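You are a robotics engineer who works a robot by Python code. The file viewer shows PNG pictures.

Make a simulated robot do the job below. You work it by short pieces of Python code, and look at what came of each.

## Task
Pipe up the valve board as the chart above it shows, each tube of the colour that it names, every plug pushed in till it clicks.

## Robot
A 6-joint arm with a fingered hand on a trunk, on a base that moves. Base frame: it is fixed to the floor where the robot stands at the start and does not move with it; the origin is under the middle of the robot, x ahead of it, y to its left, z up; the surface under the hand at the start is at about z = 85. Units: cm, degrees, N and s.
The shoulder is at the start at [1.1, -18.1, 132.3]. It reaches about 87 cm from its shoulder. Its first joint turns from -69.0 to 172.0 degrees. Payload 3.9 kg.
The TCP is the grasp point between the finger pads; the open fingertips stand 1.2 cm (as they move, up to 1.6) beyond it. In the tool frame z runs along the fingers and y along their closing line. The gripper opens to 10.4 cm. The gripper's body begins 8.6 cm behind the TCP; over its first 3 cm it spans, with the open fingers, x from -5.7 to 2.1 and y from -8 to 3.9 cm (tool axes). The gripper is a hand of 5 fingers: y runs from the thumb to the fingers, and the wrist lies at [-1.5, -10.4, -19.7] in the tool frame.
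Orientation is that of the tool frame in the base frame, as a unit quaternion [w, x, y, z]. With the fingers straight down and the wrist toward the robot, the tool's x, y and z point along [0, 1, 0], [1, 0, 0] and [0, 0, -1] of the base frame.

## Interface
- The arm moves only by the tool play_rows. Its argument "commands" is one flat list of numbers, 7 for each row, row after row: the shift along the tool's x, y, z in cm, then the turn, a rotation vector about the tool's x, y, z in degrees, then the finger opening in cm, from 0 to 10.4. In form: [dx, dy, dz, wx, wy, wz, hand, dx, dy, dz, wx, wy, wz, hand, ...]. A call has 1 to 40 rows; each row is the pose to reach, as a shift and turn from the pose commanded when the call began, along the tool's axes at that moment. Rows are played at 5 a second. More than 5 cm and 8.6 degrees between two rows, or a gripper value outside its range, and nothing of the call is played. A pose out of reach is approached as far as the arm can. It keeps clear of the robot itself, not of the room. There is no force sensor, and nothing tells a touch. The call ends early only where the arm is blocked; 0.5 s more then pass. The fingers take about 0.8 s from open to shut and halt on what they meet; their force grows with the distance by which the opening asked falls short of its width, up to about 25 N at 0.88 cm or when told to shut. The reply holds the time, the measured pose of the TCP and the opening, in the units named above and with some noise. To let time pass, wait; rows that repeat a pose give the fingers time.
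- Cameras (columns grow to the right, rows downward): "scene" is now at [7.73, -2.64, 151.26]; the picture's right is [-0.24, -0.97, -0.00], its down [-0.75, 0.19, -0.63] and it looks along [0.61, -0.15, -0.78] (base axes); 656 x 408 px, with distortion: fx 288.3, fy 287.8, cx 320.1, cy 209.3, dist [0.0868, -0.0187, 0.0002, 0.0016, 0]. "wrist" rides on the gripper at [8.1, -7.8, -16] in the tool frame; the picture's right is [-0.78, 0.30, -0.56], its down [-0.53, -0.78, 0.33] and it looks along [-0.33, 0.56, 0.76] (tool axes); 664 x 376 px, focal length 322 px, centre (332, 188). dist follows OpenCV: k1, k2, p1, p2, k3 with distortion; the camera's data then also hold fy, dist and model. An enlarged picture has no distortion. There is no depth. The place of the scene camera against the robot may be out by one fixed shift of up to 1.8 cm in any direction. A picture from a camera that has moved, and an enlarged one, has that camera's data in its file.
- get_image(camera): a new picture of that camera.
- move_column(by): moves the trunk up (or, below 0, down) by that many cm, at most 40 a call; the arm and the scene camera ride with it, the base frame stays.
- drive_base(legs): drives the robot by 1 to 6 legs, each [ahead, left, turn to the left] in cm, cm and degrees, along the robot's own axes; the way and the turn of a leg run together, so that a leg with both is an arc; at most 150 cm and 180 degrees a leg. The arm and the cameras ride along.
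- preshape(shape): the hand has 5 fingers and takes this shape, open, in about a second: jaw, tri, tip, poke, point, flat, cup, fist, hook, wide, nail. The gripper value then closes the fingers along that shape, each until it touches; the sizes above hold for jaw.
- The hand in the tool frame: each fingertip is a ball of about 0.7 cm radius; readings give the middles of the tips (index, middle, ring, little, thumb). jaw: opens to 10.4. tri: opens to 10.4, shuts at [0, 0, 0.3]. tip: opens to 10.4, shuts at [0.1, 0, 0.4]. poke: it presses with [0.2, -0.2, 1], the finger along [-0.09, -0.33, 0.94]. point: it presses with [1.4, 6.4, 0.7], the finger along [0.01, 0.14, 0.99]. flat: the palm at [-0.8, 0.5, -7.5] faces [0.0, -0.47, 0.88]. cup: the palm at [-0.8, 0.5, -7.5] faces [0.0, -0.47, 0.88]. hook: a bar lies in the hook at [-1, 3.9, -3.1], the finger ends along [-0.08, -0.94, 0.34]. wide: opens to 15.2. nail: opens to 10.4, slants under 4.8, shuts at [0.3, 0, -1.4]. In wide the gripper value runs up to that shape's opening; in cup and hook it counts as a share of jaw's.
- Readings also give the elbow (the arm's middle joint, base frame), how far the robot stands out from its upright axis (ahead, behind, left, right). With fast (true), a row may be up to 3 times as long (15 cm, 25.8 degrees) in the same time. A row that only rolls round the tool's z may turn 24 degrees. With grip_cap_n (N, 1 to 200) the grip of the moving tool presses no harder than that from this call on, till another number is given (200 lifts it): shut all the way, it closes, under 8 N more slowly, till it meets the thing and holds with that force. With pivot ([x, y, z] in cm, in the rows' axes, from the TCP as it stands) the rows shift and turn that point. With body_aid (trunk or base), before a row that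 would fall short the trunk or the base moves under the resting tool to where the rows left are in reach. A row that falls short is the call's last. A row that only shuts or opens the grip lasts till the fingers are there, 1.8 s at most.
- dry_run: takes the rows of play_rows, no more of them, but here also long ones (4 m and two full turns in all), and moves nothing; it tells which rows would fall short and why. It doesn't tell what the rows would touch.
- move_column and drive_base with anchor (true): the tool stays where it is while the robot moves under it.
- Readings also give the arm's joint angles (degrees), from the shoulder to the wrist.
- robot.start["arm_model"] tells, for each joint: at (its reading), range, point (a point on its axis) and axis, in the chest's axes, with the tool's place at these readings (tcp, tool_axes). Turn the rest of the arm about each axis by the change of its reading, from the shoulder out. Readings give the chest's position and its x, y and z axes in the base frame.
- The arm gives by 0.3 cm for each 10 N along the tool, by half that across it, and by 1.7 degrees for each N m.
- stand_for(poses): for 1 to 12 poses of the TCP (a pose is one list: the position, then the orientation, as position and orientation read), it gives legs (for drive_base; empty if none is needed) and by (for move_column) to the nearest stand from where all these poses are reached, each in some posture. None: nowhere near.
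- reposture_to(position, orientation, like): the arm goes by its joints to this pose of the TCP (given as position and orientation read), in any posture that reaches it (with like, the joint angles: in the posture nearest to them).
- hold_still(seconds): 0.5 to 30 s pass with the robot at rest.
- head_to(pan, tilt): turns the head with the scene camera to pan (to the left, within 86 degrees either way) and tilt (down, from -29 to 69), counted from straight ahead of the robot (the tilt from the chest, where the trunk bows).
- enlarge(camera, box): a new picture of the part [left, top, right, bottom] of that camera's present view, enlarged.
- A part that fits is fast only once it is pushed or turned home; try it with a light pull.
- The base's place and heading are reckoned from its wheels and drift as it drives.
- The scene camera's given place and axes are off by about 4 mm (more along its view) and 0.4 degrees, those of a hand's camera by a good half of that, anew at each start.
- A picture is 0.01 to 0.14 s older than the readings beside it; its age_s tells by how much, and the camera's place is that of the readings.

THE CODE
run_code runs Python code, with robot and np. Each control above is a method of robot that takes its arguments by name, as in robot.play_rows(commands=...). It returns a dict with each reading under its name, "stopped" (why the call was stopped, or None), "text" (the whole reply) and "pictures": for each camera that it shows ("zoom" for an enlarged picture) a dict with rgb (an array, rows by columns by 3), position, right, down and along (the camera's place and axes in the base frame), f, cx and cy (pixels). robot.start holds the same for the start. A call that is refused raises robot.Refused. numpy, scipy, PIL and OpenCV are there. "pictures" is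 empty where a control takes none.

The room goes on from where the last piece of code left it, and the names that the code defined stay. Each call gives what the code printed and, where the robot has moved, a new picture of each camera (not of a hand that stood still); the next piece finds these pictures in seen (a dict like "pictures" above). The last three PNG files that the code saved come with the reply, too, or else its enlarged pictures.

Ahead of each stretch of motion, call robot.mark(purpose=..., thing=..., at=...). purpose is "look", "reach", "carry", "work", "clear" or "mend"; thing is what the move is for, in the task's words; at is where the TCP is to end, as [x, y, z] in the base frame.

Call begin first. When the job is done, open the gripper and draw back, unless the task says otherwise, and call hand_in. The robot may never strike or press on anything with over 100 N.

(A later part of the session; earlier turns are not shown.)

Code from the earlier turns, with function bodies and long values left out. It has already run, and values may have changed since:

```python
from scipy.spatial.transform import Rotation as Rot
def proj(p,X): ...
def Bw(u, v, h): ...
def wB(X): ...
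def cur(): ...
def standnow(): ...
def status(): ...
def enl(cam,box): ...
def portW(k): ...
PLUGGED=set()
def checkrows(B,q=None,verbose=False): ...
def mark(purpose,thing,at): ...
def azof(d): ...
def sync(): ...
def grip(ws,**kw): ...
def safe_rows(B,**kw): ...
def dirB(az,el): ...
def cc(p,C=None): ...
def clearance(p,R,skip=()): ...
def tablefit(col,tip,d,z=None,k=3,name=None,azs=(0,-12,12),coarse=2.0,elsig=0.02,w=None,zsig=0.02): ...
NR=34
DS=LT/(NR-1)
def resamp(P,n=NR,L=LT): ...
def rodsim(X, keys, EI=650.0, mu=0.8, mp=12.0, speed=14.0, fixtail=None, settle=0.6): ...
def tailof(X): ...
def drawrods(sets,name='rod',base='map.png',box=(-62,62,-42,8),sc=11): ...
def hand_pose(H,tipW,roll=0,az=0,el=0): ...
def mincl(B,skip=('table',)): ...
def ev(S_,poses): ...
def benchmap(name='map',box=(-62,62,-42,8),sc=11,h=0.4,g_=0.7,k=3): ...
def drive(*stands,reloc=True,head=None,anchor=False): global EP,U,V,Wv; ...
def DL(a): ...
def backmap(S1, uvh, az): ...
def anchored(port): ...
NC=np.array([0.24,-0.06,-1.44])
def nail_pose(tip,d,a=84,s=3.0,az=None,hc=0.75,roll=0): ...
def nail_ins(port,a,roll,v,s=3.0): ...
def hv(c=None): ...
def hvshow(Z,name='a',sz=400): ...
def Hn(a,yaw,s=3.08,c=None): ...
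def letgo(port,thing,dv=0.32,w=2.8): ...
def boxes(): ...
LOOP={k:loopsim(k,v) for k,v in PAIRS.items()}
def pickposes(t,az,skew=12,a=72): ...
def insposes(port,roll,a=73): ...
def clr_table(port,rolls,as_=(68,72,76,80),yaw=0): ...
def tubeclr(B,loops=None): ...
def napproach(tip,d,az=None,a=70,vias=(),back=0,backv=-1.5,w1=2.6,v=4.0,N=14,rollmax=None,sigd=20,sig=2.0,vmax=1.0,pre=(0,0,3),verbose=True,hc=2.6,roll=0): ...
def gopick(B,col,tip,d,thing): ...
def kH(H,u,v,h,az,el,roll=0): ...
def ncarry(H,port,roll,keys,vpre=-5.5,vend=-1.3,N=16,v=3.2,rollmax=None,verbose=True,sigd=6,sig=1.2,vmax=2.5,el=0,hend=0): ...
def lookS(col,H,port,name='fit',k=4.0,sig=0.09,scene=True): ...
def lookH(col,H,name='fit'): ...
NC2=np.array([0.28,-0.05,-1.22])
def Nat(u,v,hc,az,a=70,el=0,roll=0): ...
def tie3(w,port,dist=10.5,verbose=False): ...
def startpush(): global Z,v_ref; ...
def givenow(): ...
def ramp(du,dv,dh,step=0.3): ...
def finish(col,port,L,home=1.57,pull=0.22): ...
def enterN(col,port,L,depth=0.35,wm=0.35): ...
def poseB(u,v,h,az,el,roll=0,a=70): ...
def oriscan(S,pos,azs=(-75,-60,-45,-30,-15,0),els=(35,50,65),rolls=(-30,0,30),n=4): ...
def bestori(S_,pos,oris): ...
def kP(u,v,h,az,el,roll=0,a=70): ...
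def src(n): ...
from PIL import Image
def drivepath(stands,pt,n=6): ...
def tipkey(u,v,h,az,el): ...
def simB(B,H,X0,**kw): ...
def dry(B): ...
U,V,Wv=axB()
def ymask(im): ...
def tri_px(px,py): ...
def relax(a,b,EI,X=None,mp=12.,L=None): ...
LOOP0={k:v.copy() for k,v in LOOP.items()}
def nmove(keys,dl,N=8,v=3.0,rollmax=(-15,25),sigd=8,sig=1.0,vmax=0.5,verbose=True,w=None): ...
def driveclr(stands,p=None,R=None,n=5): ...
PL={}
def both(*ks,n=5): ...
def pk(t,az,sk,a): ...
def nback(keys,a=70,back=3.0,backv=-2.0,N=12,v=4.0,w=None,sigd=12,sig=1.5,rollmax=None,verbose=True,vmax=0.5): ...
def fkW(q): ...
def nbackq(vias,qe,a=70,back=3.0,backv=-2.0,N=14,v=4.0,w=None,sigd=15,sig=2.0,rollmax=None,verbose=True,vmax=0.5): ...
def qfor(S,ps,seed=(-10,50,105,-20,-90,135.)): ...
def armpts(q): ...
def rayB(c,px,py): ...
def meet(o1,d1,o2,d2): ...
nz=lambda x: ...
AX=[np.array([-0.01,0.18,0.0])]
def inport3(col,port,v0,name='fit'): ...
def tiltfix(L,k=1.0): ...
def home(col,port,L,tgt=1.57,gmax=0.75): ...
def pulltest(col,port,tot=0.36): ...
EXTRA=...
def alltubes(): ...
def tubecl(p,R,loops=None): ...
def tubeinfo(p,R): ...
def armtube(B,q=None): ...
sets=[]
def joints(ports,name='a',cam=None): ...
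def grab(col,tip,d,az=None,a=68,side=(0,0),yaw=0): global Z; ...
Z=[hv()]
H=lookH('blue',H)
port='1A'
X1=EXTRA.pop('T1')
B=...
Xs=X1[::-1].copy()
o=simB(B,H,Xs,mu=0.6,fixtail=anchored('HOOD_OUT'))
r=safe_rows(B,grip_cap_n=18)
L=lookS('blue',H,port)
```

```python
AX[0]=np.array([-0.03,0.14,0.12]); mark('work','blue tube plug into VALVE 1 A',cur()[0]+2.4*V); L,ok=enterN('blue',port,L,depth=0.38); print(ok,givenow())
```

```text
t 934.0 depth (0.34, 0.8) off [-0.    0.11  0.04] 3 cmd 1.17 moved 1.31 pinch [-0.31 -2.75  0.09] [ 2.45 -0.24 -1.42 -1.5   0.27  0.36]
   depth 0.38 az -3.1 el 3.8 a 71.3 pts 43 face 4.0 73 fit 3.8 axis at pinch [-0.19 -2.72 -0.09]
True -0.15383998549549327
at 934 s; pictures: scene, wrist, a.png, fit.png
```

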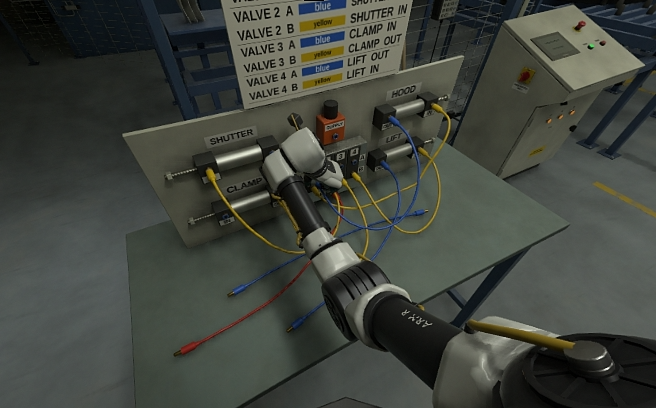

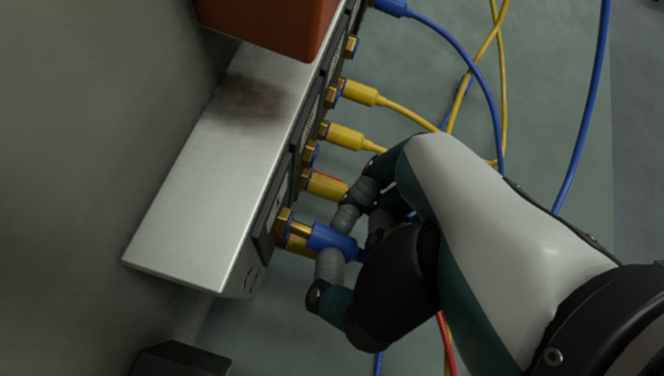

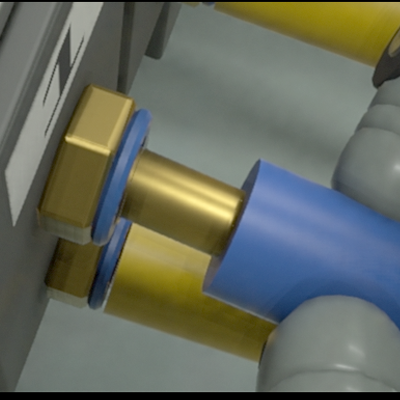

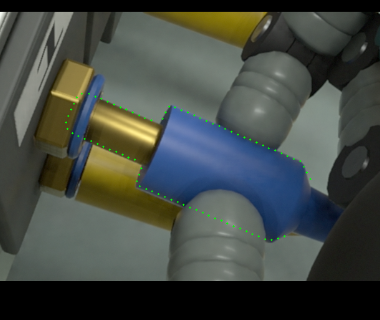

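```python
HOMESRC=src('home').replace("dv=tgt-v+0.6-g_","dv=tgt-v+gmax-g_").replace("gmax=0.75","gmax=0.7"); exec(HOMESRC,globals())
L,ok=home('blue',port,L); print(ok)
```

```text
t 935.2 depth (0.92, 0.96) off [-0.07  0.27 -0.22] 2 cmd 2.04 moved 1.81 pinch [-0.05 -2.17 -0.23] [ 2.21 -0.12 -1.42 -1.48  0.27  0.18]
   depth 0.94 az -0.8 el 1.9 a 69.1 pts 43 face 2.5 72 fit 3.0 axis at pinch [ 0.08 -2.16 -0.4 ]
   give 0.23 s 3.11
t 936.2 depth (1.64, 0.48) off [-0.06  0.03 -0.02] 2 cmd 3.13 moved 2.84 pinch [-0.07 -1.43  0.19] [ 2.3  -0.17 -1.42 -1.52  0.27  0.08]
   depth 1.61 az 0.6 el 0.6 a 67.5 pts 29 face 2.4 71 fit 2.3 axis at pinch [ 0.04 -1.42  0.04]
   give 0.29 s 3.03
True
at 936 s; pictures: scene, wrist, a.png, fit.png
```

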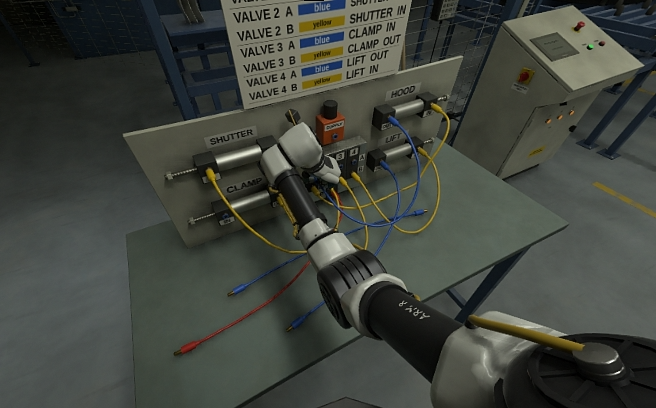

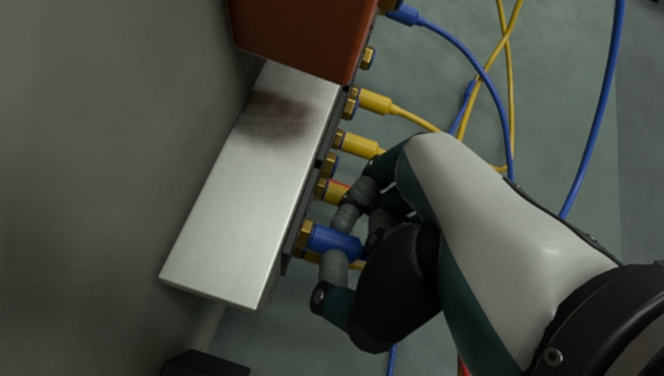

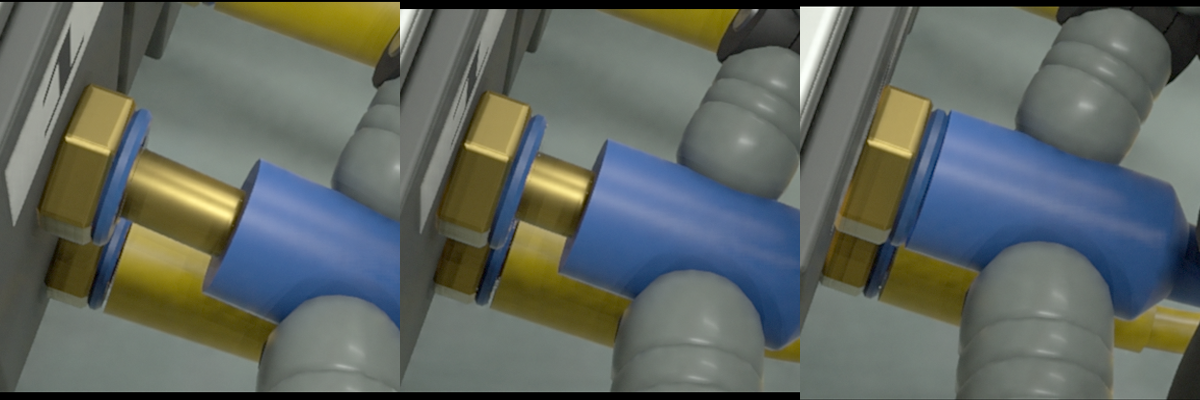

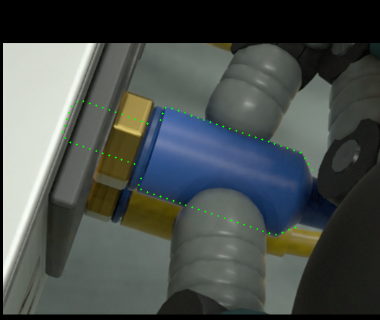

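```python
pulltest('blue',port,0.34); joints(['1A','1B','2B','3B','4B','P'])
```

```text
t 936.9 depth (1.62, 0.44) off [-0.02  0.09  0.02] 2 cmd 2.5 moved 2.73 pinch [-0.07 -1.41  0.21] [ 2.32 -0.18 -1.42 -1.52  0.27  0.23]
pull give -0.23
camera at [-10.9   0.3  34.3]
at 937 s; pictures: scene, wrist, a.png
```

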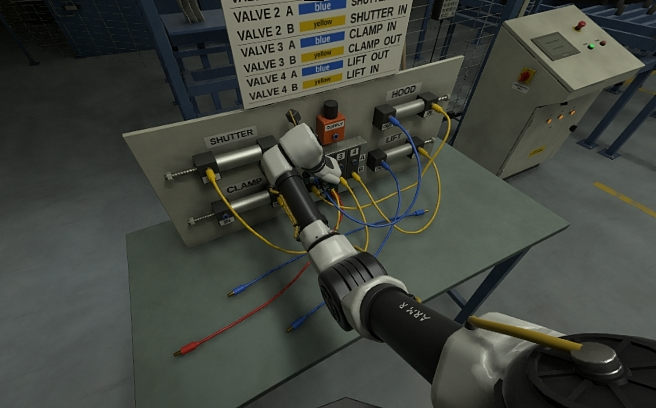

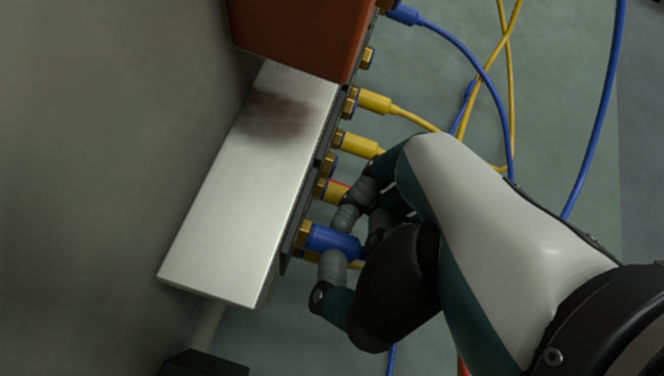

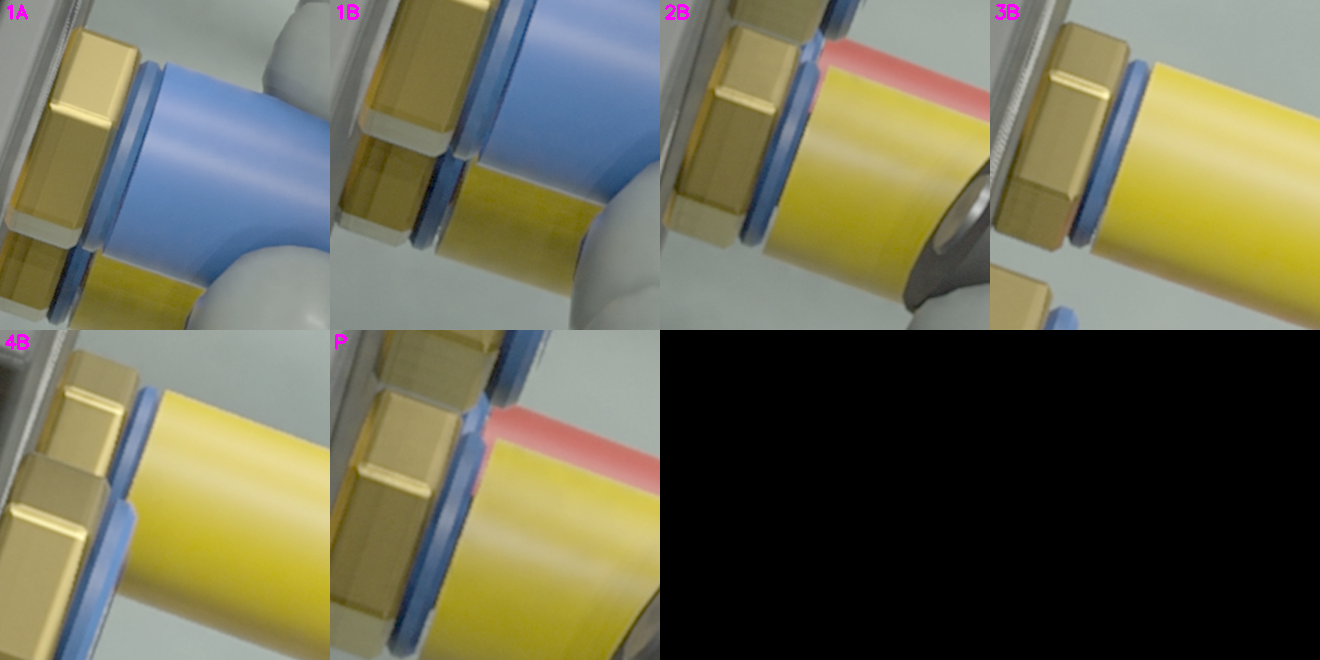

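```python
PLUGGED.add('1A')
clr_table('SHUT_OUT',(0,15,30,45,60),as_=(70,76)); clr_table('2A',(20,30,40,46,52,58,64,70),as_=(68,72,76))
for r_ in (40,46,52,58,64): print(r_,tubeinfo(*nail_ins('2A',72,r_,1.6))[:3])
Ss=np.array([standnow()]+[(u,v,h,134.8) for u in range(-42,1,6) for v in (-78,-74,-70,-66) for h in range(0,85,12)]); Ss=Ss[np.hypot(Ss[:,0]+55,Ss[:,1]+35)>=34]
E={}
E['pick']=ev(Ss,pickposes(*PL['B1L'],0,a=70))[0].min(0); E['tail']=ev(Ss,pickposes((-51,-13),85,0,a=70))[0].min(0)
E['pull']=ev(Ss,[poseB(-57,-17,14,80,15,0)])[0].min(0)
E['high']=np.max([ev(Ss,[poseB(-54,-18,68,a_,65,r_)])[0][0] for a_ in (20,50) for r_ in (-20,10)],0)
for r_ in (15,35,55): E['SO%d'%r_]=ev(Ss,insposes('SHUT_OUT',r_,a=74))[0].min(0)
E['SO']=np.max([E['SO%d'%r_] for r_ in (15,35,55)],0); E['2A']=ev(Ss,insposes('2A',52,a=72))[0].min(0)
ks=['pick','pull','high','SO15','SO35','SO55','tail','2A']; print(ks); print('here',[int(E[k][0]) for k in ks])
for sel in (['pick','pull','high','SO','tail','2A'],['pick','pull','high','SO','tail'],['pick','pull','high'],['SO','tail','2A'],['2A']):
    m=np.min([E[k] for k in sel],0); print(sel)
    for i in np.argsort(-m)[:3]: print('   ',Ss[i,:3],[int(E[k][i]) for k in ks])
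```

```text
SHUT_OUT 70 [(0, 1.6, 'SHUT', 0), (15, 1.6, 'SHUT', 0), (30, 1.6, 'SHUT', 0), (45, 1.6, 'SHUT', 5), (60, 1.6, 'SHUT', 5)]
SHUT_OUT 76 [(0, 1.6, 'SHUT', 1), (15, 0.1, 'chart', 'cam'), (30, 0.1, 'chart', 'cam'), (45, 0.1, 'chart', 'cam'), (60, 0.1, 'chart', 'cam')]
2A 68 [(20, 0.2, 'port1A', 1), (30, 0.0, 'knob', 'cam'), (40, 0.0, 'knob', 'cam'), (46, 0.0, 'knob', 'cam'), (52, 0.5, 'supply', 'cam'), (58, 0.3, 'port3B', 6), (64, -0.2, 'port3B', 6), (70, -0.7, 'port3B', 6)]
2A 72 [(20, 0.2, 'port1A', 1), (30, 0.0, 'knob', 'cam'), (40, 0.0, 'knob', 'cam'), (46, 0.0, 'supply', 'cam'), (52, 0.3, 'supply', 'cam'), (58, 0.3, 'port3B', 6), (64, -0.2, 'port3B', 6), (70, -0.7, 'port3B', 6)]
2A 76 [(20, 0.0, 'knob', 'cam'), (30, 0.0, 'knob', 'cam'), (40, 0.0, 'supply', 'cam'), (46, 0.0, 'supply', 'cam'), (52, 0.0, 'supply', 'cam'), (58, 0.1, 'board', 'cam'), (64, -0.2, 'port3B', 6), (70, -0.7, 'port3B', 6)]
40 [(1.9, '3B', 5, [2, -2, 12]), (2.4, '1A', 1, [-7, -2, 16]), (2.7, '2B', 4, [-2, -2, 12])]
46 [(1.8, '3B', 5, [2, -2, 12]), (2.5, '2B', 4, [-2, -2, 12]), (2.6, '1A', 0, [-7, -2, 16])]
52 [(1.4, '3B', 6, [2, -2, 12]), (2.2, '2B', 5, [-2, -2, 12]), (2.8, '1A', 0, [-7, -2, 16])]
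58 [(0.8, '3B', 6, [2, -2, 12]), (1.9, '2B', 5, [-2, -2, 12]), (3.0, '1A', 0, [-7, -2, 16])]
64 [(0.3, '3B', 6, [2, -2, 12]), (1.5, '2B', 5, [-2, -2, 12]), (3.1, '1A', 0, [-7, -2, 16])]
['pick', 'pull', 'high', 'SO15', 'SO35', 'SO55', 'tail', '2A']
here [-6, -83, -85, 3, -51, -50, -61, 19]
['pick', 'pull', 'high', 'SO', 'tail', '2A']
    [-24. -78.  36.] [14, 7, 0, 2, 1, 12, 16, 33]
    [-30. -78.  36.] [21, 11, 5, 1, 2, 16, 11, -1]
    [-36. -74.  36.] [28, 0, 5, -52, 7, -50, 8, -11]
['pick', 'pull', 'high', 'SO', 'tail']
    [-18. -78.  48.] [20, 15, 9, -52, 0, 18, 19, -53]
    [-24. -78.  48.] [27, 12, 14, -53, 8, -51, 12, -53]
    [-42. -78.  36.] [34, 8, 20, 4, 12, 19, 17, -59]
['pick', 'pull', 'high']
    [ -6. -78.  84.] [34, 33, 35, -66, -72, -86, 34, -74]
    [ -6. -74.  84.] [35, 29, 32, -65, -78, -86, 33, -82]
    [  0. -78.  84.] [37, 27, 43, -57, -71, -77, -50, -71]
['SO', 'tail', '2A']
    [-24. -78.  36.] [14, 7, 0, 2, 1, 12, 16, 33]
    [-24. -74.  36.] [11, 3, -55, -52, -52, 12, 12, 17]
    [-18. -74.  36.] [5, 1, -58, -51, -52, 7, 10, 30]
['2A']
    [-24. -78.  36.] [14, 7, 0, 2, 1, 12, 16, 33]
    [-18. -78.  36.] [9, 5, -52, 4, 2, 9, -59, 31]
    [-18. -74.  36.] [5, 1, -58, -51, -52, 7, 10, 30]
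at 937 s; pictures: none, as the robot has not moved
```

```python
def scan(port,rolls,as_,vs=(1.6,),yaw=0,s=3.05):
    for a in as_:
        o=[]
        for r in rolls:
            c=min(clearance(*hand_pose(Hn(a,yaw,s=s,c=NC),portW(port)+v*V,roll=r),skip=('port'+port,))[0] for v in vs); o.append(f"{r}:{c[0]}{c[1][-4:]}/{c[2]}")
        print(port,a,' '.join(o))
scan('2A',(24,30,36,42,48,52,56,60),(58,62,66,70)); print('entry'); scan('2A',(24,30,36,42,48,52,56,60),(68,72,76),vs=(0.5,))
for y_ in (-8,8): print('yaw',y_); scan('2A',(30,36,42,48,52,56,60),(66,70),yaw=y_)
print([(b[0],np.round(b[1],1).tolist(),np.round(b[2],1).tolist()) for b in boxes() if b[0] in ('supply','knob','manifold','port3A','port3B','board','chart')])
```

```text
2A 58 24:0.4rt1A/1 30:0.8rt1A/1 36:1.0rt3A/5 42:1.0rt3B/5 48:0.8rt3B/5 52:0.7rt3B/6 56:0.3rt3B/6 60:-0.0rt3B/6
2A 62 24:0.3knob/cam 30:0.3knob/cam 36:0.4knob/cam 42:0.8pply/cam 48:0.8rt3B/5 52:0.7rt3B/6 56:0.4rt3B/6 60:0.0rt3B/6
2A 66 24:0.0knob/cam 30:0.0knob/cam 36:0.0knob/cam 42:0.3knob/cam 48:0.2pply/cam 52:0.6pply/cam 56:0.4rt3B/6 60:0.1rt3B/6
2A 70 24:0.0knob/cam 30:0.0knob/cam 36:0.0knob/cam 42:0.0knob/cam 48:0.1pply/cam 52:0.4pply/cam 56:0.5rt3B/6 60:0.1rt3B/6
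entry
2A 68 24:0.0knob/cam 30:0.0knob/cam 36:0.0knob/cam 42:0.3pply/cam 48:0.7pply/cam 52:0.8pply/cam 56:0.4rt3B/6 60:0.1rt3B/6
2A 72 24:0.0knob/cam 30:0.0knob/cam 36:0.0knob/cam 42:0.0knob/cam 48:0.0pply/cam 52:0.3pply/cam 56:0.5rt3B/6 60:0.1rt3B/6
2A 76 24:0.0knob/cam 30:0.0knob/cam 36:0.0knob/cam 42:0.0pply/cam 48:0.0pply/cam 52:0.0pply/cam 56:0.5rt3B/6 60:0.2rt3B/6
yaw -8
2A 66 30:0.0knob/cam 36:0.0knob/cam 42:0.0knob/cam 48:0.0pply/cam 52:0.8pply/cam 56:0.6rt3B/6 60:0.3rt3B/6
2A 70 30:0.0knob/cam 36:0.0knob/cam 42:0.0pply/cam 48:0.0pply/cam 52:0.7pply/cam 56:0.6rt3B/6 60:0.3rt3B/6
yaw 8
2A 66 30:0.1knob/cam 36:0.1knob/cam 42:0.5pply/cam 48:0.8rt3B/5 52:0.7rt3B/6 56:0.3rt3B/6 60:-0.0rt3B/6
2A 70 30:0.0knob/cam 36:0.0knob/cam 42:0.0knob/cam 48:0.3pply/cam 52:0.4pply/cam 56:0.4rt3B/6 60:0.1rt3B/6
[('board', [-46.0, 5.6, 0.0], [46.0, 7.8, 36.5]), ('chart', [-22.0, 5.6, 36.0], [22, 9, 75]), ('manifold', [-12.6, 1.1, 4.0], [12.2, 6.0, 21.0]), ('supply', [-3.3, 1.1, 24.5], [3.3, 6.0, 33.2]), ('knob', [-2.0, 1.3, 33.0], [2.0, 5.5, 38.0]), ('port3A', [1.5, -0.1, 15.6], [3.1, 1.1, 17.2]), ('port3B', [1.5, -4.0, 11.1], [3.1, 1.1, 12.7])]
at 937 s; pictures: none, as the robot has not moved
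```

```python
Ss=np.array([(u,v,h,134.8) for u in range(-36,-14,3) for v in (-82,-79,-76,-73) for h in range(28,53,4)])
E={}
E['pick']=ev(Ss,pickposes(*PL['B1L'],4,a=69))[0].min(0); E['tail']=ev(Ss,pickposes((-50,-14),85,4,a=66))[0].min(0)
E['pull']=np.max([ev(Ss,[poseB(-54,-18,16,a_,e_,0)])[0][0] for a_,e_ in ((80,15),(65,25))],0)
E['high']=np.max([ev(Ss,[poseB(-48,-22,68,a_,e_,r_)])[0][0] for a_ in (20,50) for e_ in (55,70) for r_ in (-20,10)],0)
for r_ in (0,55,68): E['SO%d'%r_]=ev(Ss,insposes('SHUT_OUT',r_,a=72))[0].min(0)
E['SO']=np.max([E['SO%d'%r_] for r_ in (0,55,68)],0); E['2A']=np.minimum(ev(Ss,insposes('2A',54,a=71))[0].min(0),ev(Ss,insposes('2A',50,a=64))[0][1])
ks=['pick','pull','high','SO0','SO55','SO68','tail','2A']; print(ks)
m=np.min([E[k] for k in ['pick','pull','high','SO','tail','2A']],0)
for i in np.argsort(-m)[:8]: print('   ',Ss[i,:3],[int(E[k][i]) for k in ks])
scan('SHUT_OUT',(-10,0,10,45,55,65,75),(70,73,76))
```

```text
['pick', 'pull', 'high', 'SO0', 'SO55', 'SO68', 'tail', '2A']
    [-18. -82.  48.] [21, 20, 14, -50, 21, 25, 10, 12]
    [-27. -79.  40.] [21, 10, 9, 4, 19, 27, 9, 20]
    [-24. -79.  40.] [18, 12, 6, 5, 18, 26, 13, 28]
    [-18. -79.  44.] [15, 13, 5, 3, 17, 22, 19, 15]
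    [-21. -79.  40.] [14, 10, 3, 5, 15, 25, 17, 35]
    [-30. -76.  36.] [19, 5, 3, 1, 17, 27, 4, 18]
    [-21. -82.  48.] [25, 17, 17, 5, 22, 21, 16, 3]
    [-33. -76.  32.] [18, 4, 3, 4, 16, 23, 3, 9]
SHUT_OUT 70 -10:1.7SHUT/0 0:1.7SHUT/0 10:1.7SHUT/0 45:1.7SHUT/5 55:1.7SHUT/5 65:1.7SHUT/5 75:0.7knob/cam
SHUT_OUT 73 -10:1.7SHUT/0 0:1.7SHUT/0 10:1.3hart/cam 45:1.1hart/cam 55:1.1hart/cam 65:1.1hart/cam 75:0.8knob/cam
SHUT_OUT 76 -10:1.7SHUT/1 0:1.7SHUT/1 10:0.4hart/cam 45:0.2hart/cam 55:0.2hart/cam 65:0.2hart/cam 75:0.2hart/cam
at 937 s; pictures: none, as the robot has not moved
```

```python
letgo('1A','blue tube plug in VALVE 1 A',dv=0.15,w=2.1)
S1=(-21,-81,45); M,Q=ev(np.array([(*S1,134.8)]),pickposes(*PL['B1L'],4,a=69)+insposes('SHUT_OUT',58,a=72)+insposes('2A',54,a=71)); print(M.ravel().round(0))
pb,azb=backmap(S1,(-36,-25,22),60); print(pb,azb)
B=nback([kP(-7,-10,22,3,5,10,68),kP(pb[0],pb[1],24,azb,8,5,68)],a=68,back=3.2,backv=-1.2,N=10,sig=1.0,rollmax=(-15,20),w=2.6); print(armtube(B),mincl(B,skip=('table','port1A')))
dc=driveclr([S1],B[-1,:3],Rot.from_quat(B[-1,3:7]).as_matrix(),n=8); print(dc)
```

```text
[21. 23. 25. 22. 17. 26.]
[-13.21 -13.47  22.  ] 19.394106327689784
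[-6. -3. 18.] az -3 el 1 roll 12 [ 38.   7.  75. -21. -95.  98.] det -1.48
[-7. -6. 19.] az 0 el 2 roll 9 [ 33.   7.  84. -24. -97.  94.] det -1.39
[-7. -9. 20.] az 2 el 2 roll 7 [ 29.   6.  93. -26. -99.  90.] det -1.26
[ -9. -10.  21.] az 6 el 3 roll 6 [  26.    4.   99.  -27. -100.   85.] det -1.14
[-11. -12.  22.] az 10 el 2 roll 6 [  25.    1.  104.  -28. -102.   80.] det -1.05
[-13. -13.  23.] az 15 el 2 roll 7 [  25.   -2.  108.  -29. -103.   75.] det -0.98
8 {'margin': 11.9, 'maxstep': 10.8, 'arm_clear': 22.4, 'q': array([  25.,   -2.,  108.,  -29., -103.,   75.])} (6.0, 'port1A', 4) tubes [0.9, 2.0, 3.5, 5.6, 7.1, 8.2, 9.0, 9.6] ok
[11.8, 13.1, 13.9, 15.1, 16.1, 16.8, 17.4, 17.8] (1.3, 'port2A', 5)
[([-16.7, -13.1], (11.3, 'port1A'), 10.4), ([-20.0, -13.9], (12.1, 'portSHUT_OUT'), 8.2), ([-23.1, -15.1], (12.7, 'portSHUT_OUT'), 7.0), ([-26.2, -16.4], (13.1, 'portSHUT_IN'), 6.1), ([-29.1, -18.1], (12.7, 'portSHUT_IN'), 5.5), ([-31.8, -20.0], (13.1, 'portSHUT_IN'), 5.4), ([-34.4, -22.1], (14.2, 'portSHUT_IN'), 6.9), ([-36.8, -24.5], (16.2, 'portSHUT_IN'), 9.3)]
at 938 s; pictures: scene, wrist
```

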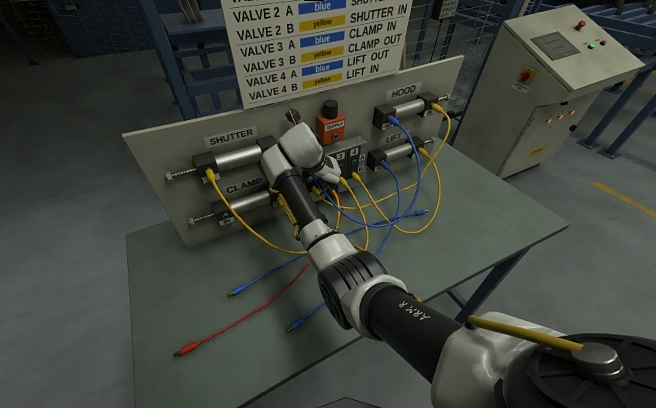

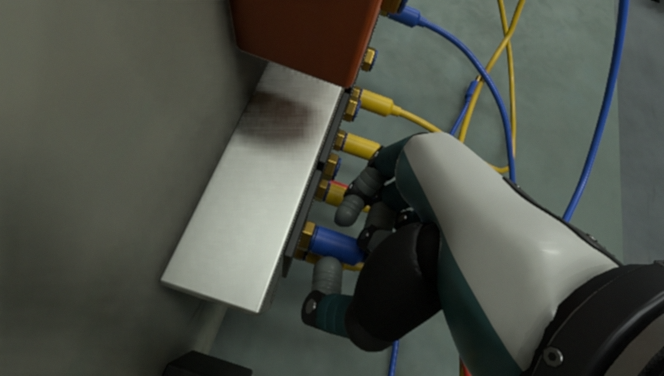

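```python
B=nback([kP(-7,-10,23,3,5,10,68),kP(pb[0],pb[1]-0.5,27,azb,12,5,68)],a=68,back=3.2,backv=-1.2,N=10,sig=1.0,rollmax=(-15,20),w=2.6,verbose=False)
dc=driveclr([S1],B[-1,:3],Rot.from_quat(B[-1,3:7]).as_matrix(),n=8); print(min(o[2] for o in dc)); assert min(o[2] for o in dc)>6 and dry(B)=='ok'
mark('clear','blue tube plug in VALVE 1 A',B[-1,:3]); r=safe_rows(B); assert not r.get('stopped')
mark('reach','blue tube for SHUTTER OUT',Bw(-35.5,-14.6,1)); drive(S1,head=(-38,40)); status(); benchmap()
```

```text
8 {'margin': 12.0, 'maxstep': 12.3, 'arm_clear': 22.1, 'q': array([  22.,    2.,  118.,  -19., -103.,   79.])} (6.9, 'port1A', 4) tubes [0.9, 2.2, 4.1, 6.6, 8.8, 10.2, 11.4, 12.1] ok
7.5
8 rows; err uvh [ 0.17 -0.2   0.18] ang 0.09 w 2.55 tcp [-13.27 -13.54  25.82]
shift [0.2  0.03] -0.08 n 5 res 0.01
stand [-21.17 -80.61  44.68 134.76]
t 944.5 tcp B [-35.94 -24.76  25.79] q [  22.1    1.7  118.1  -19.3 -103.7   78.9] w 2.55 stand [-21.17 -80.61  44.68 134.76]
at 944 s; pictures: scene, wrist, map.png
```

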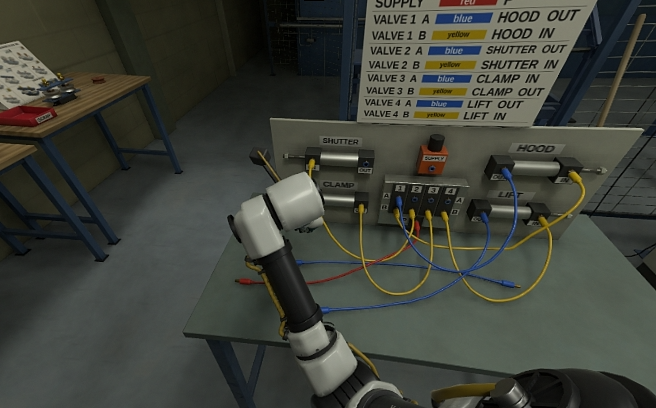

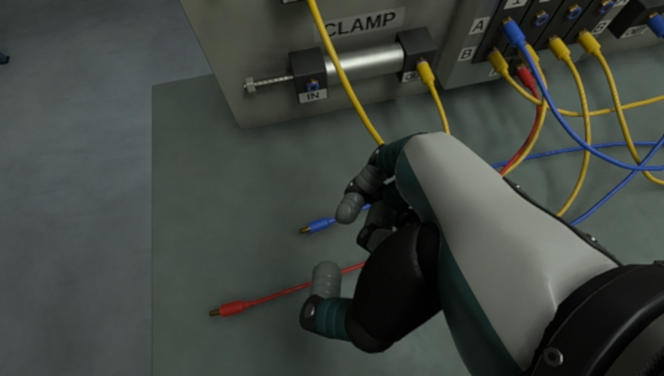

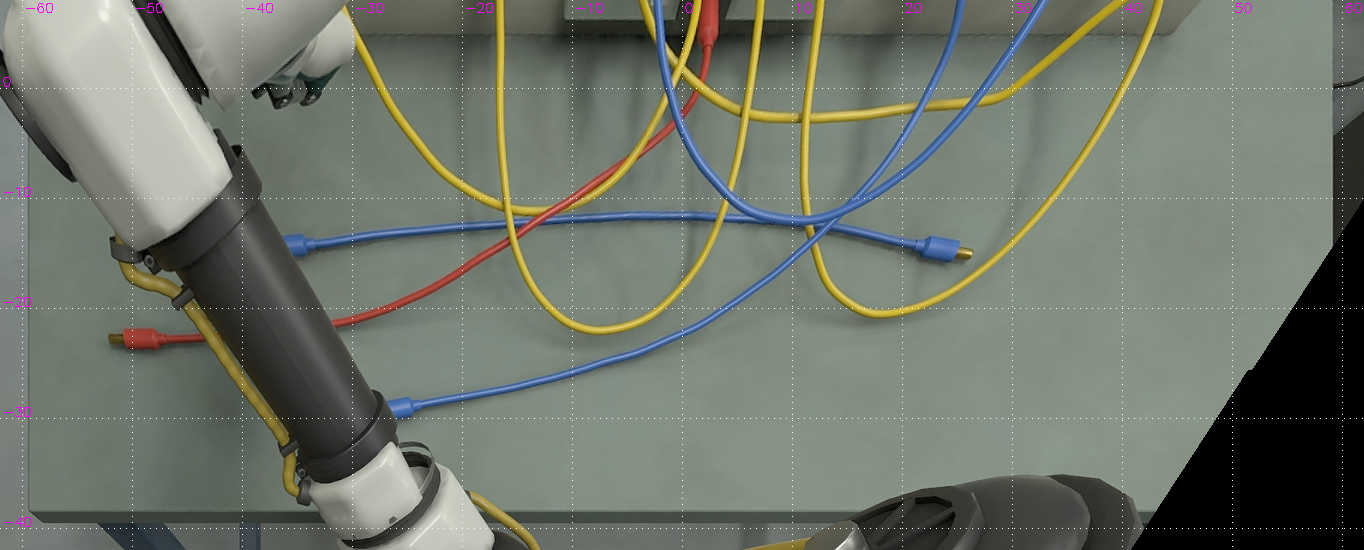

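```python
w=sync(); cw=cc(w); zs=enl('scene',[300.,150.,440.,300.]); cs=cc(zs); ms=ymask(zs['rgb']); mw=ymask(w['rgb']); Image.fromarray(zs['rgb']).save('a.png')
def tri_px(px,py,rng=(8,50)):
    dr=cw['along']+(px-cw['cx'])/cw['f']*cw['right']+(py-cw['cy'])/cw['f']*cw['down']; dr/=np.linalg.norm(dr); out=[]; run=[]
    for t_ in np.arange(*rng,0.1):
        X=cw['position']+t_*dr; q=proj(cs,X); i,j=int(round(q[1])),int(round(q[0]))
        if 0<=i<ms.shape[0] and 0<=j<ms.shape[1] and ms[i,j] and wB(X)[2]>0: run.append(wB(X))
        elif run: out.append(np.mean(run,0).round(1).tolist()); run=[]
    return out
for y in (10,40,70,100,120,138):
    xs=np.where(mw[y,300:395])[0]+300; print(y,xs.mean().round(),tri_px(xs.mean(),y))
print(LOOP['2B'][17:30].round(1).tolist())
tip,d,sc=tablefit('blue',Bw(-38.5,-14.9,0.75),dirB(97,0),k=6,name='fit'); az=azof(d)
```

```text
10 314.0 [[-32.4, -4.8, 26.8]]
40 326.0 []
70 340.0 []
100 354.0 []
120 366.0 []
138 378.0 [[-28.5, -13.3, 18.5], [-28.4, -13.2, 18.3], [-27.8, -11.9, 16.3], [-27.6, -11.6, 15.7], [-27.5, -11.4, 15.4]]
[[-22.3, -17.4, 9.4], [-23.9, -17.2, 10.5], [-25.3, -16.7, 11.9], [-26.6, -16.2, 13.3], [-27.7, -15.6, 14.9], [-28.7, -14.9, 16.5], [-29.5, -14.0, 18.1], [-30.2, -13.1, 19.7], [-30.8, -12.0, 21.3], [-31.3, -10.8, 22.9], [-31.7, -9.4, 24.3], [-32.0, -7.9, 25.6], [-32.2, -6.2, 26.6]]
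plug [-38.61 -14.94   0.74] az 95.8 el -0.8 score 1.0
at 944 s; pictures: a.png, fit.png
```

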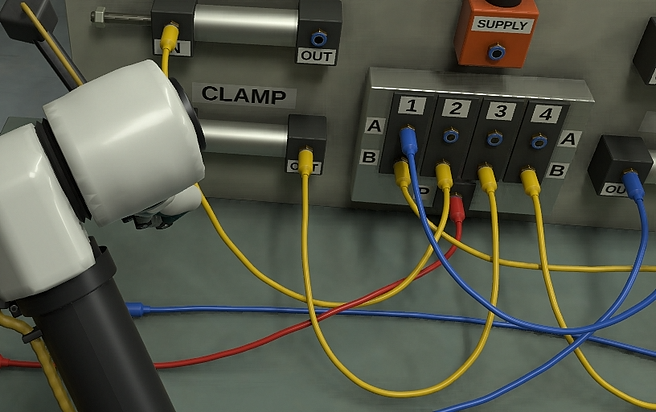

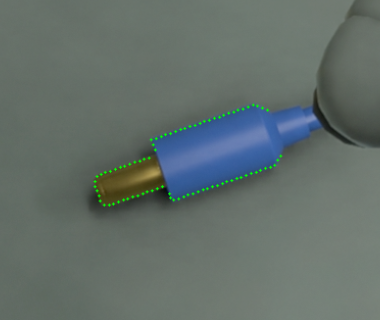

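```python
Y=resamp([(-2.3,1.65,11.9),(-2.3,-4,11.8),(-3.3,-9,10.5),(-6.5,-14,8.3),(-12,-17,7),(-18,-17.6,9),(-22.9,-16.8,12.8),(-26.7,-15.3,17.8),(-29.4,-12.7,21.8),(-31.7,-8.5,25.7),(-32.4,-4,27.4),(-32.4,1.65,27.5)]); print(Y[-2:].round(1)); LOOP['2B']=Y; LOOP0['2B']=Y+np.array([0,2.0,-1.5])*np.sin(np.linspace(0,np.pi,NR))[:,None]
for sk,a_ in ((0,70),(8,70),(8,74)):
    pg,Rg=nail_pose(tip,d,a=a_,az=az-sk,hc=0.6); print(sk,a_,tubeinfo(pg,Rg)[:2],clearance(pg,Rg,skip=('table',))[0])
B=napproach(tip,d,az=az-6,a=70,vias=[kP(-40,-22,15,75,6,3)],w1=2.6,hc=2.8,pre=(-1.5,-0.5,2.5),N=12); print(dry(B)); print(tubeclr(B)); print(armtube(B))
```

```text
[[-32.4   0.4  27.6]
 [-32.4   2.4  27.5]]
0 70 [(1.5, '2B', 11, [-25, -16, 15]), (9.3, '3B', 9, [-18, -14, 7])] (11.3, 'CLAMP', 6)
8 70 [(3.0, '2B', 11, [-26, -16, 16]), (9.8, '3B', 18, [-18, -13, 7])] (11.3, 'CLAMP', 6)
8 74 [(3.3, '2B', 11, [-26, -16, 17]), (10.1, '3B', 18, [-18, -13, 7])] (11.3, 'CLAMP', 6)
[-36. -25.  26.] az 57 el 14 roll 10 [  22.    2.  118.  -19. -104.   79.] det -0.73
[-37. -24.  22.] az 63 el 10 roll 9 [ 20.   3. 112. -16. -97.  75.] det -0.87
[-39. -23.  18.] az 69 el 8 roll 8 [ 19.   3. 106. -13. -90.  71.] det -1.01
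[-40. -22.  14.] az 75 el 6 roll 7 [ 19.   4.  99. -10. -82.  67.] det -1.13
[-40. -20.  11.] az 81 el 4 roll 5 [ 19.   7.  92.  -7. -74.  62.] det -1.21
[-39. -17.   7.] az 86 el 2 roll 2 [ 19.  10.  84.  -5. -66.  57.] det -1.22
[-37. -15.   4.] az 90 el 0 roll 0 [ 20.  12.  75.  -2. -56.  52.] det -1.16
11 {'margin': 13.0, 'maxstep': 7.2, 'arm_clear': 19.4, 'q': array([ 19.,  13.,  72.,  -1., -52.,  52.])} (10.4, 'CLAMP', 6) tubes 2.1
ok
[9.4, 8.2, 7.2, 7.5, 6.3, 5.0, 3.9, 3.3, 2.7, 2.3, 2.1]
[27.3, 25.5, 22.8, 19.7, 16.4, 13.0, 9.9, 7.3, 5.7, 5.0, 4.6]
at 944 s; pictures: scene, wrist
```

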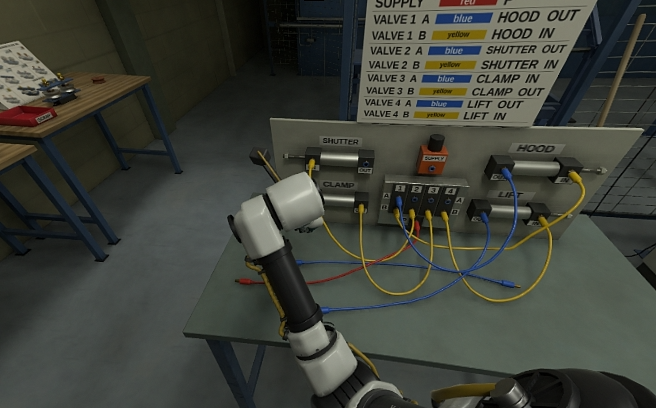

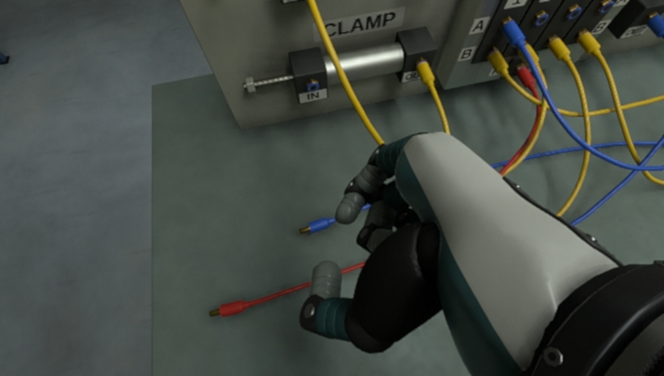

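```python
t0=tip.copy(); tip,d,sc=gopick(B,'blue',tip,d,'blue tube for SHUTTER OUT'); assert sc>0.6 and np.linalg.norm(tip-t0)<0.7
H=grab('blue',tip,d,az=azof(d)-5,a=68,yaw=-3)
```

```text
11 rows; err uvh [0.19 0.01 0.03] ang 0.33 w 2.55 tcp [-35.69 -14.57   1.39]
plug [-38.52 -15.11   0.77] az 97.0 el 0.5 score 0.82
949.0 [ 2.75 -0.2  -1.32 -1.49  0.38  0.26] 1.25 hc 0.61
949.7 [ 2.47 -0.14 -1.4  -1.66  0.19  0.27] 0.99 hc 0.59
950.9 [ 2.48 -0.12 -1.34 -1.47  0.29  0.23] 0.87 hc 2.57
t 950.9 s 3.07 a 67.6 yaw -4.2 pts 58 face 2.4 73 gap 2.48
at 951 s; pictures: scene, wrist, a.png, fit.png
```

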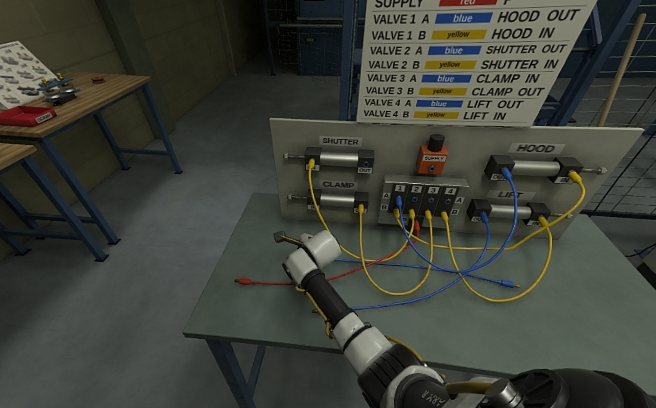

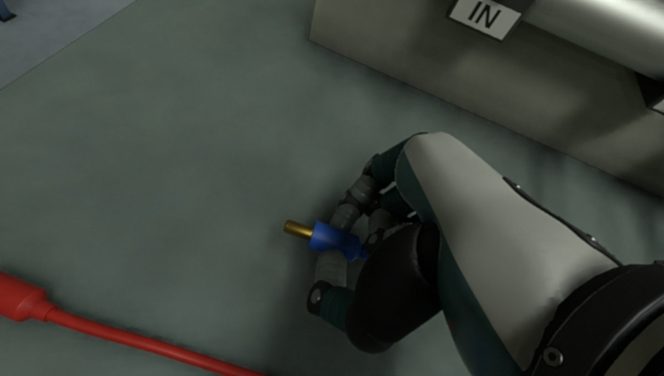

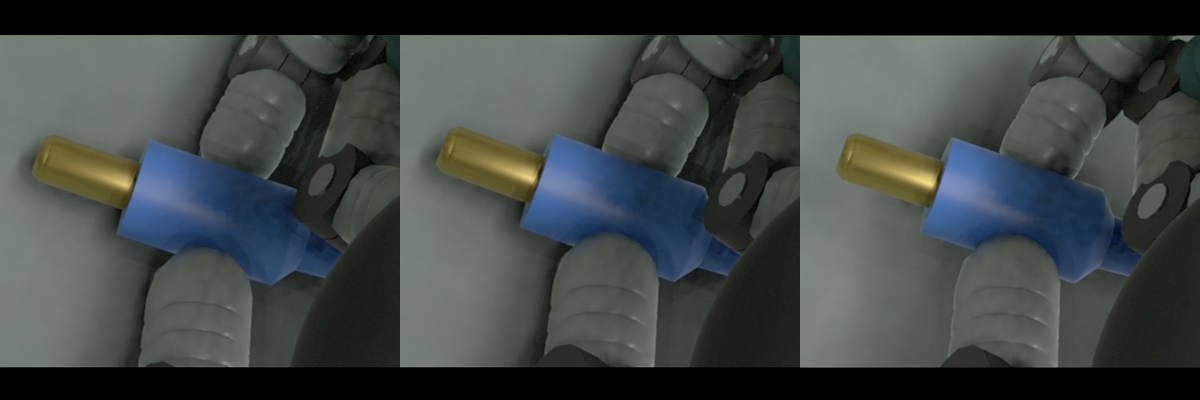

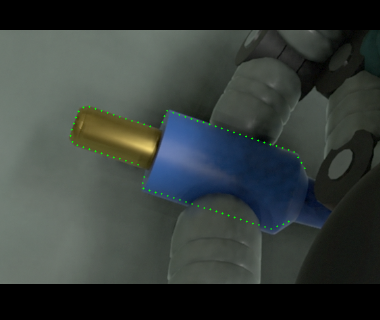

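```python
B=nmove([kP(-48,-16,8,88,15,0,68),kP(-55,-17,24,75,42,0,68),kP(-55,-18,46,55,62,0,68),kP(-51,-22,67.5,30,76,0,68)],DL(68),N=16,v=3.4,rollmax=(-40,30),sig=1.5,sigd=10,vmax=2.0); print(tubeclr(B)); print(armtube(B))
p,R=cur(); tp=wB(p+R@H[0]); X0=resamp([tp,(-34,-14.3,2.2),(-20,-12.5,0.4),(-3,-11.6,0.3),(12,-12.5,0.3),(26,-15.4,0.3)]); o=simB(B,H,X0,mu=0.6); print([tailof(x).tolist() for x in o])
```

```text
[-36. -15.   1.] az 92 el 0 roll 0 [ 18.  14.  72.   3. -50.  50.] det -1.06
[-44. -16.   5.] az 88 el 12 roll 4 [ 24.   9.  72.   4. -50.  57.] det -1.1
[-51. -16.  12.] az 84 el 24 roll 7 [ 28.   5.  74.   5. -50.  65.] det -1.13
[-55. -17.  20.] az 78 el 36 roll 10 [ 31.   3.  81.   7. -52.  74.] det -1.14
[-56. -17.  30.] az 71 el 47 roll 12 [ 34.   2.  88.   8. -55.  83.] det -1.12
[-56. -17.  39.] az 64 el 56 roll 14 [ 38.   2.  94.   9. -58.  91.] det -1.08
[-55. -18.  49.] az 56 el 64 roll 14 [ 43.   2. 100.   9. -61.  98.] det -1.03
[-54. -19.  58.] az 46 el 72 roll 12 [ 50.   3. 104.   9. -64. 103.] det -0.98
[-52. -21.  67.] az 28 el 79 roll 10 [ 57.   3. 107.   9. -66. 107.] det -0.94
26 {'margin': 25.0, 'maxstep': 3.2, 'arm_clear': 19.1, 'q': array([ 56.,   3., 107.,   9., -66., 107.])} (10.5, 'CLAMP', 6) tubes 2.1 ok
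[2.1, 3.0, 3.9, 5.1, 6.4, 7.5, 8.5, 9.6, 10.9, 12.1, 13.4, 14.3, 15.4, 16.7, 18.2, 19.9, 21.6, 23.5, 25.6, 27.7, 30.0, 32.2, 34.0, 35.2, 36.1, 36.6]
[4.3, 4.6, 5.2, 6.2, 7.4, 8.5, 9.6, 10.7, 11.9, 13.2, 14.6, 16.0, 17.4, 19.0, 20.7, 22.5, 24.3, 26.3, 28.2, 28.6, 29.1, 29.7, 30.2, 30.7, 31.0, 31.2]
[[23.7, -13.9, 0.6, -86.3], [19.6, -14.0, 0.3, -89.5], [13.6, -14.0, 0.3, -88.4], [8.2, -14.1, 0.3, -87.4], [2.9, -14.3, 0.3, -86.8], [-2.1, -14.6, 0.3, -86.2], [-7.0, -14.9, 0.3, -85.9], [-12.5, -15.3, 0.3, -85.5], [-17.2, -15.7, 0.3, -84.7], [-23.1, -16.3, 0.3, -83.5], [-31.5, -17.4, 0.3, -81.2], [-42.4, -19.2, 0.7, -75.3], [-47.0, -20.2, 2.3, -67.4], [-50.3, -21.7, 2.5, 94.0]]
at 951 s; pictures: scene, wrist
```

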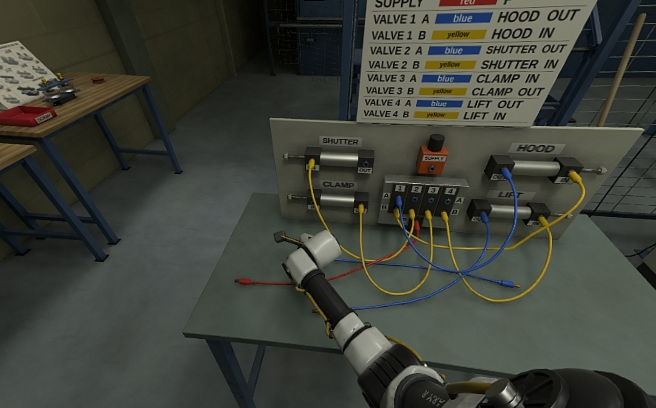

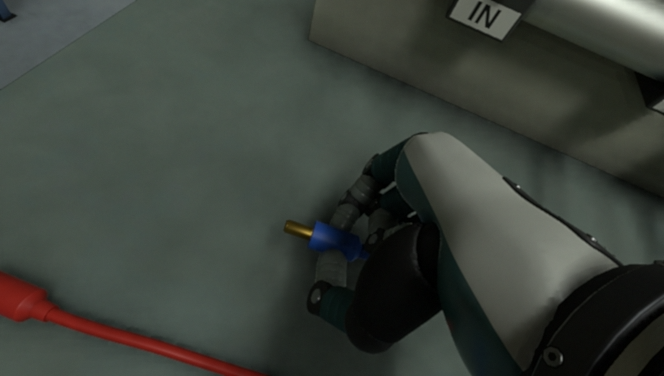

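```python
B=nmove([kP(-49,-15.5,7,90,12,0,68),kP(-57,-16,22,78,40,0,68),kP(-57,-16,46,58,62,0,68),kP(-53,-19,69,35,78,0,68)],DL(68),N=16,v=3.0,rollmax=(-40,30),sig=1.5,sigd=10,vmax=2.0,verbose=False); assert dry(B)=='ok' and checkrows(B)['margin']>10
mark('carry','blue tube plug to VALVE 2 A',B[-1,:3]); r=safe_rows(B,grip_cap_n=20); print(r.get('stopped')); H=lookH('blue',H); benchmap()
```

```text
30 {'margin': 24.2, 'maxstep': 2.6, 'arm_clear': 19.1, 'q': array([ 61.,   4.,  97.,  11., -60., 104.])} (10.5, 'CLAMP', 6) tubes 2.1 ok
30 rows; err uvh [0.1  0.06 0.17] ang 0.23 w 0.74 tcp [-53.48 -17.95  68.92]
None
t 957.5 s 3.01 a 63.0 yaw -1.7 pts 53 face -2.7 44 gap 2.29
at 960 s; pictures: scene, wrist, fit.png, map.png
```

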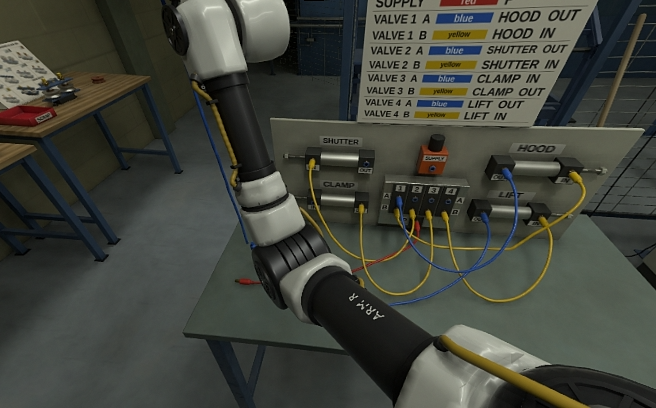

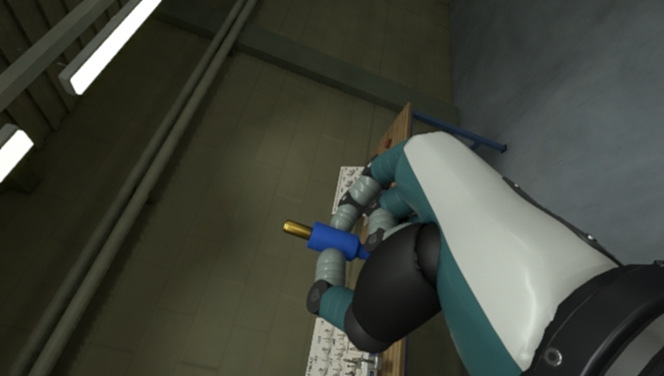

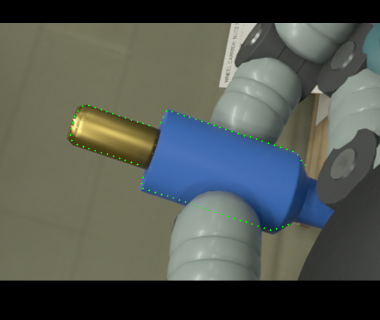

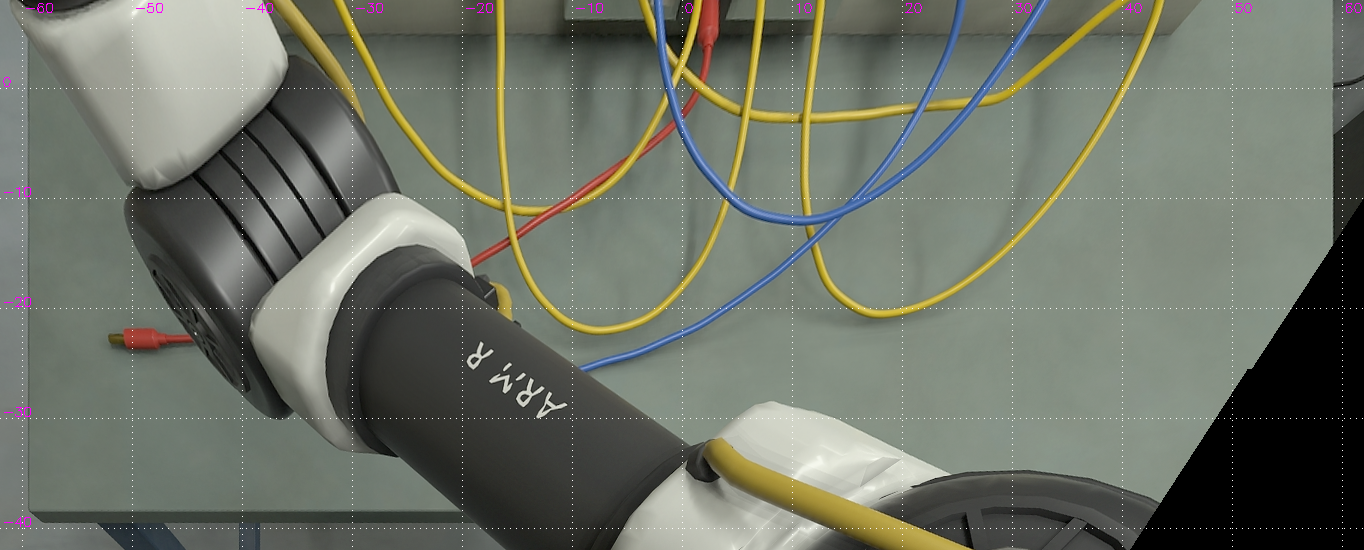

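```python
port='2A'; p,R=cur(); tp=wB(p+R@H[0]); d=R@H[1]; dB=np.array([d@U,d@V,d[2]])
X0=np.array([tp-dB*DS*i for i in range(4)]); X0=np.vstack([X0]+[X0[-1]+[0,0,-DS*i] for i in range(1,NR-3)]); X0=rodsim(X0,[(*tp,azof(d),np.degrees(np.arcsin(d[2])))],settle=1.0)[-1]; print(tp,X0[-1])
Hm=Hn(68,-2,s=3.02,c=H[0]-3.02*H[1])
ks=[(-54,-26,71,30,80,10),(-49,-27,65,20,72,10),(-37,-25,52,10,58,15),(-22,-20,37,0,38,30),(-8,-11,24,-3,14,48)]
B,A=ncarry(Hm,port,55,[kH(Hm,*k) for k in ks],vpre=-4,vend=-1.2,hend=0.6,N=22,rollmax=(-20,60),vmax=3.5,sig=1.2,sigd=12); print(dry(B)); print(tubeclr(B)); print(armtube(B)[-12:])
sets=[simB(B,H,X0,mu=mu)[-1] for mu in (0.35,0.8)]; print([tailof(x) for x in sets]); drawrods(sets)
```

```text
[-52.68 -17.66  71.76] [-50.73 -18.83   4.25]
Traceback (most recent call last):
  File "code476", line 6, in <module>
    B,A=ncarry(Hm,port,55,[kH(Hm,*k) for k in ks],vpre=-4,vend=-1.2,hend=0.6,N=22,rollmax=(-20,60),vmax=3.5,sig=1.2,sigd=12); print(dry(B)); print(tubeclr(B)); print(armtube(B)[-12:])
        ~~~~~~^^^^^^^^^^^^^^^^^^^^^^^^^^^^^^^^^^^^^^^^^^^^^^^^^^^^^^^^^^^^^^^^^^^^^^^^^^^^^^^^^^^^^^^^^^^^^^^^^^^^^^^^^^^^^^
  File "code302", line 5, in ncarry
    A=traj3(list(keys)+[(pe,Re@H[1])],H[1],endR=Re,N=N,sigd=sigd,sig=sig,rollmax=rollmax or (min(-12,roll-3),max(roll,20)+3),vmax=vmax,verbose=verbose,hmin=2)
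AssertionError: end unreachable
at 960 s; pictures: none, as the robot has not moved
```

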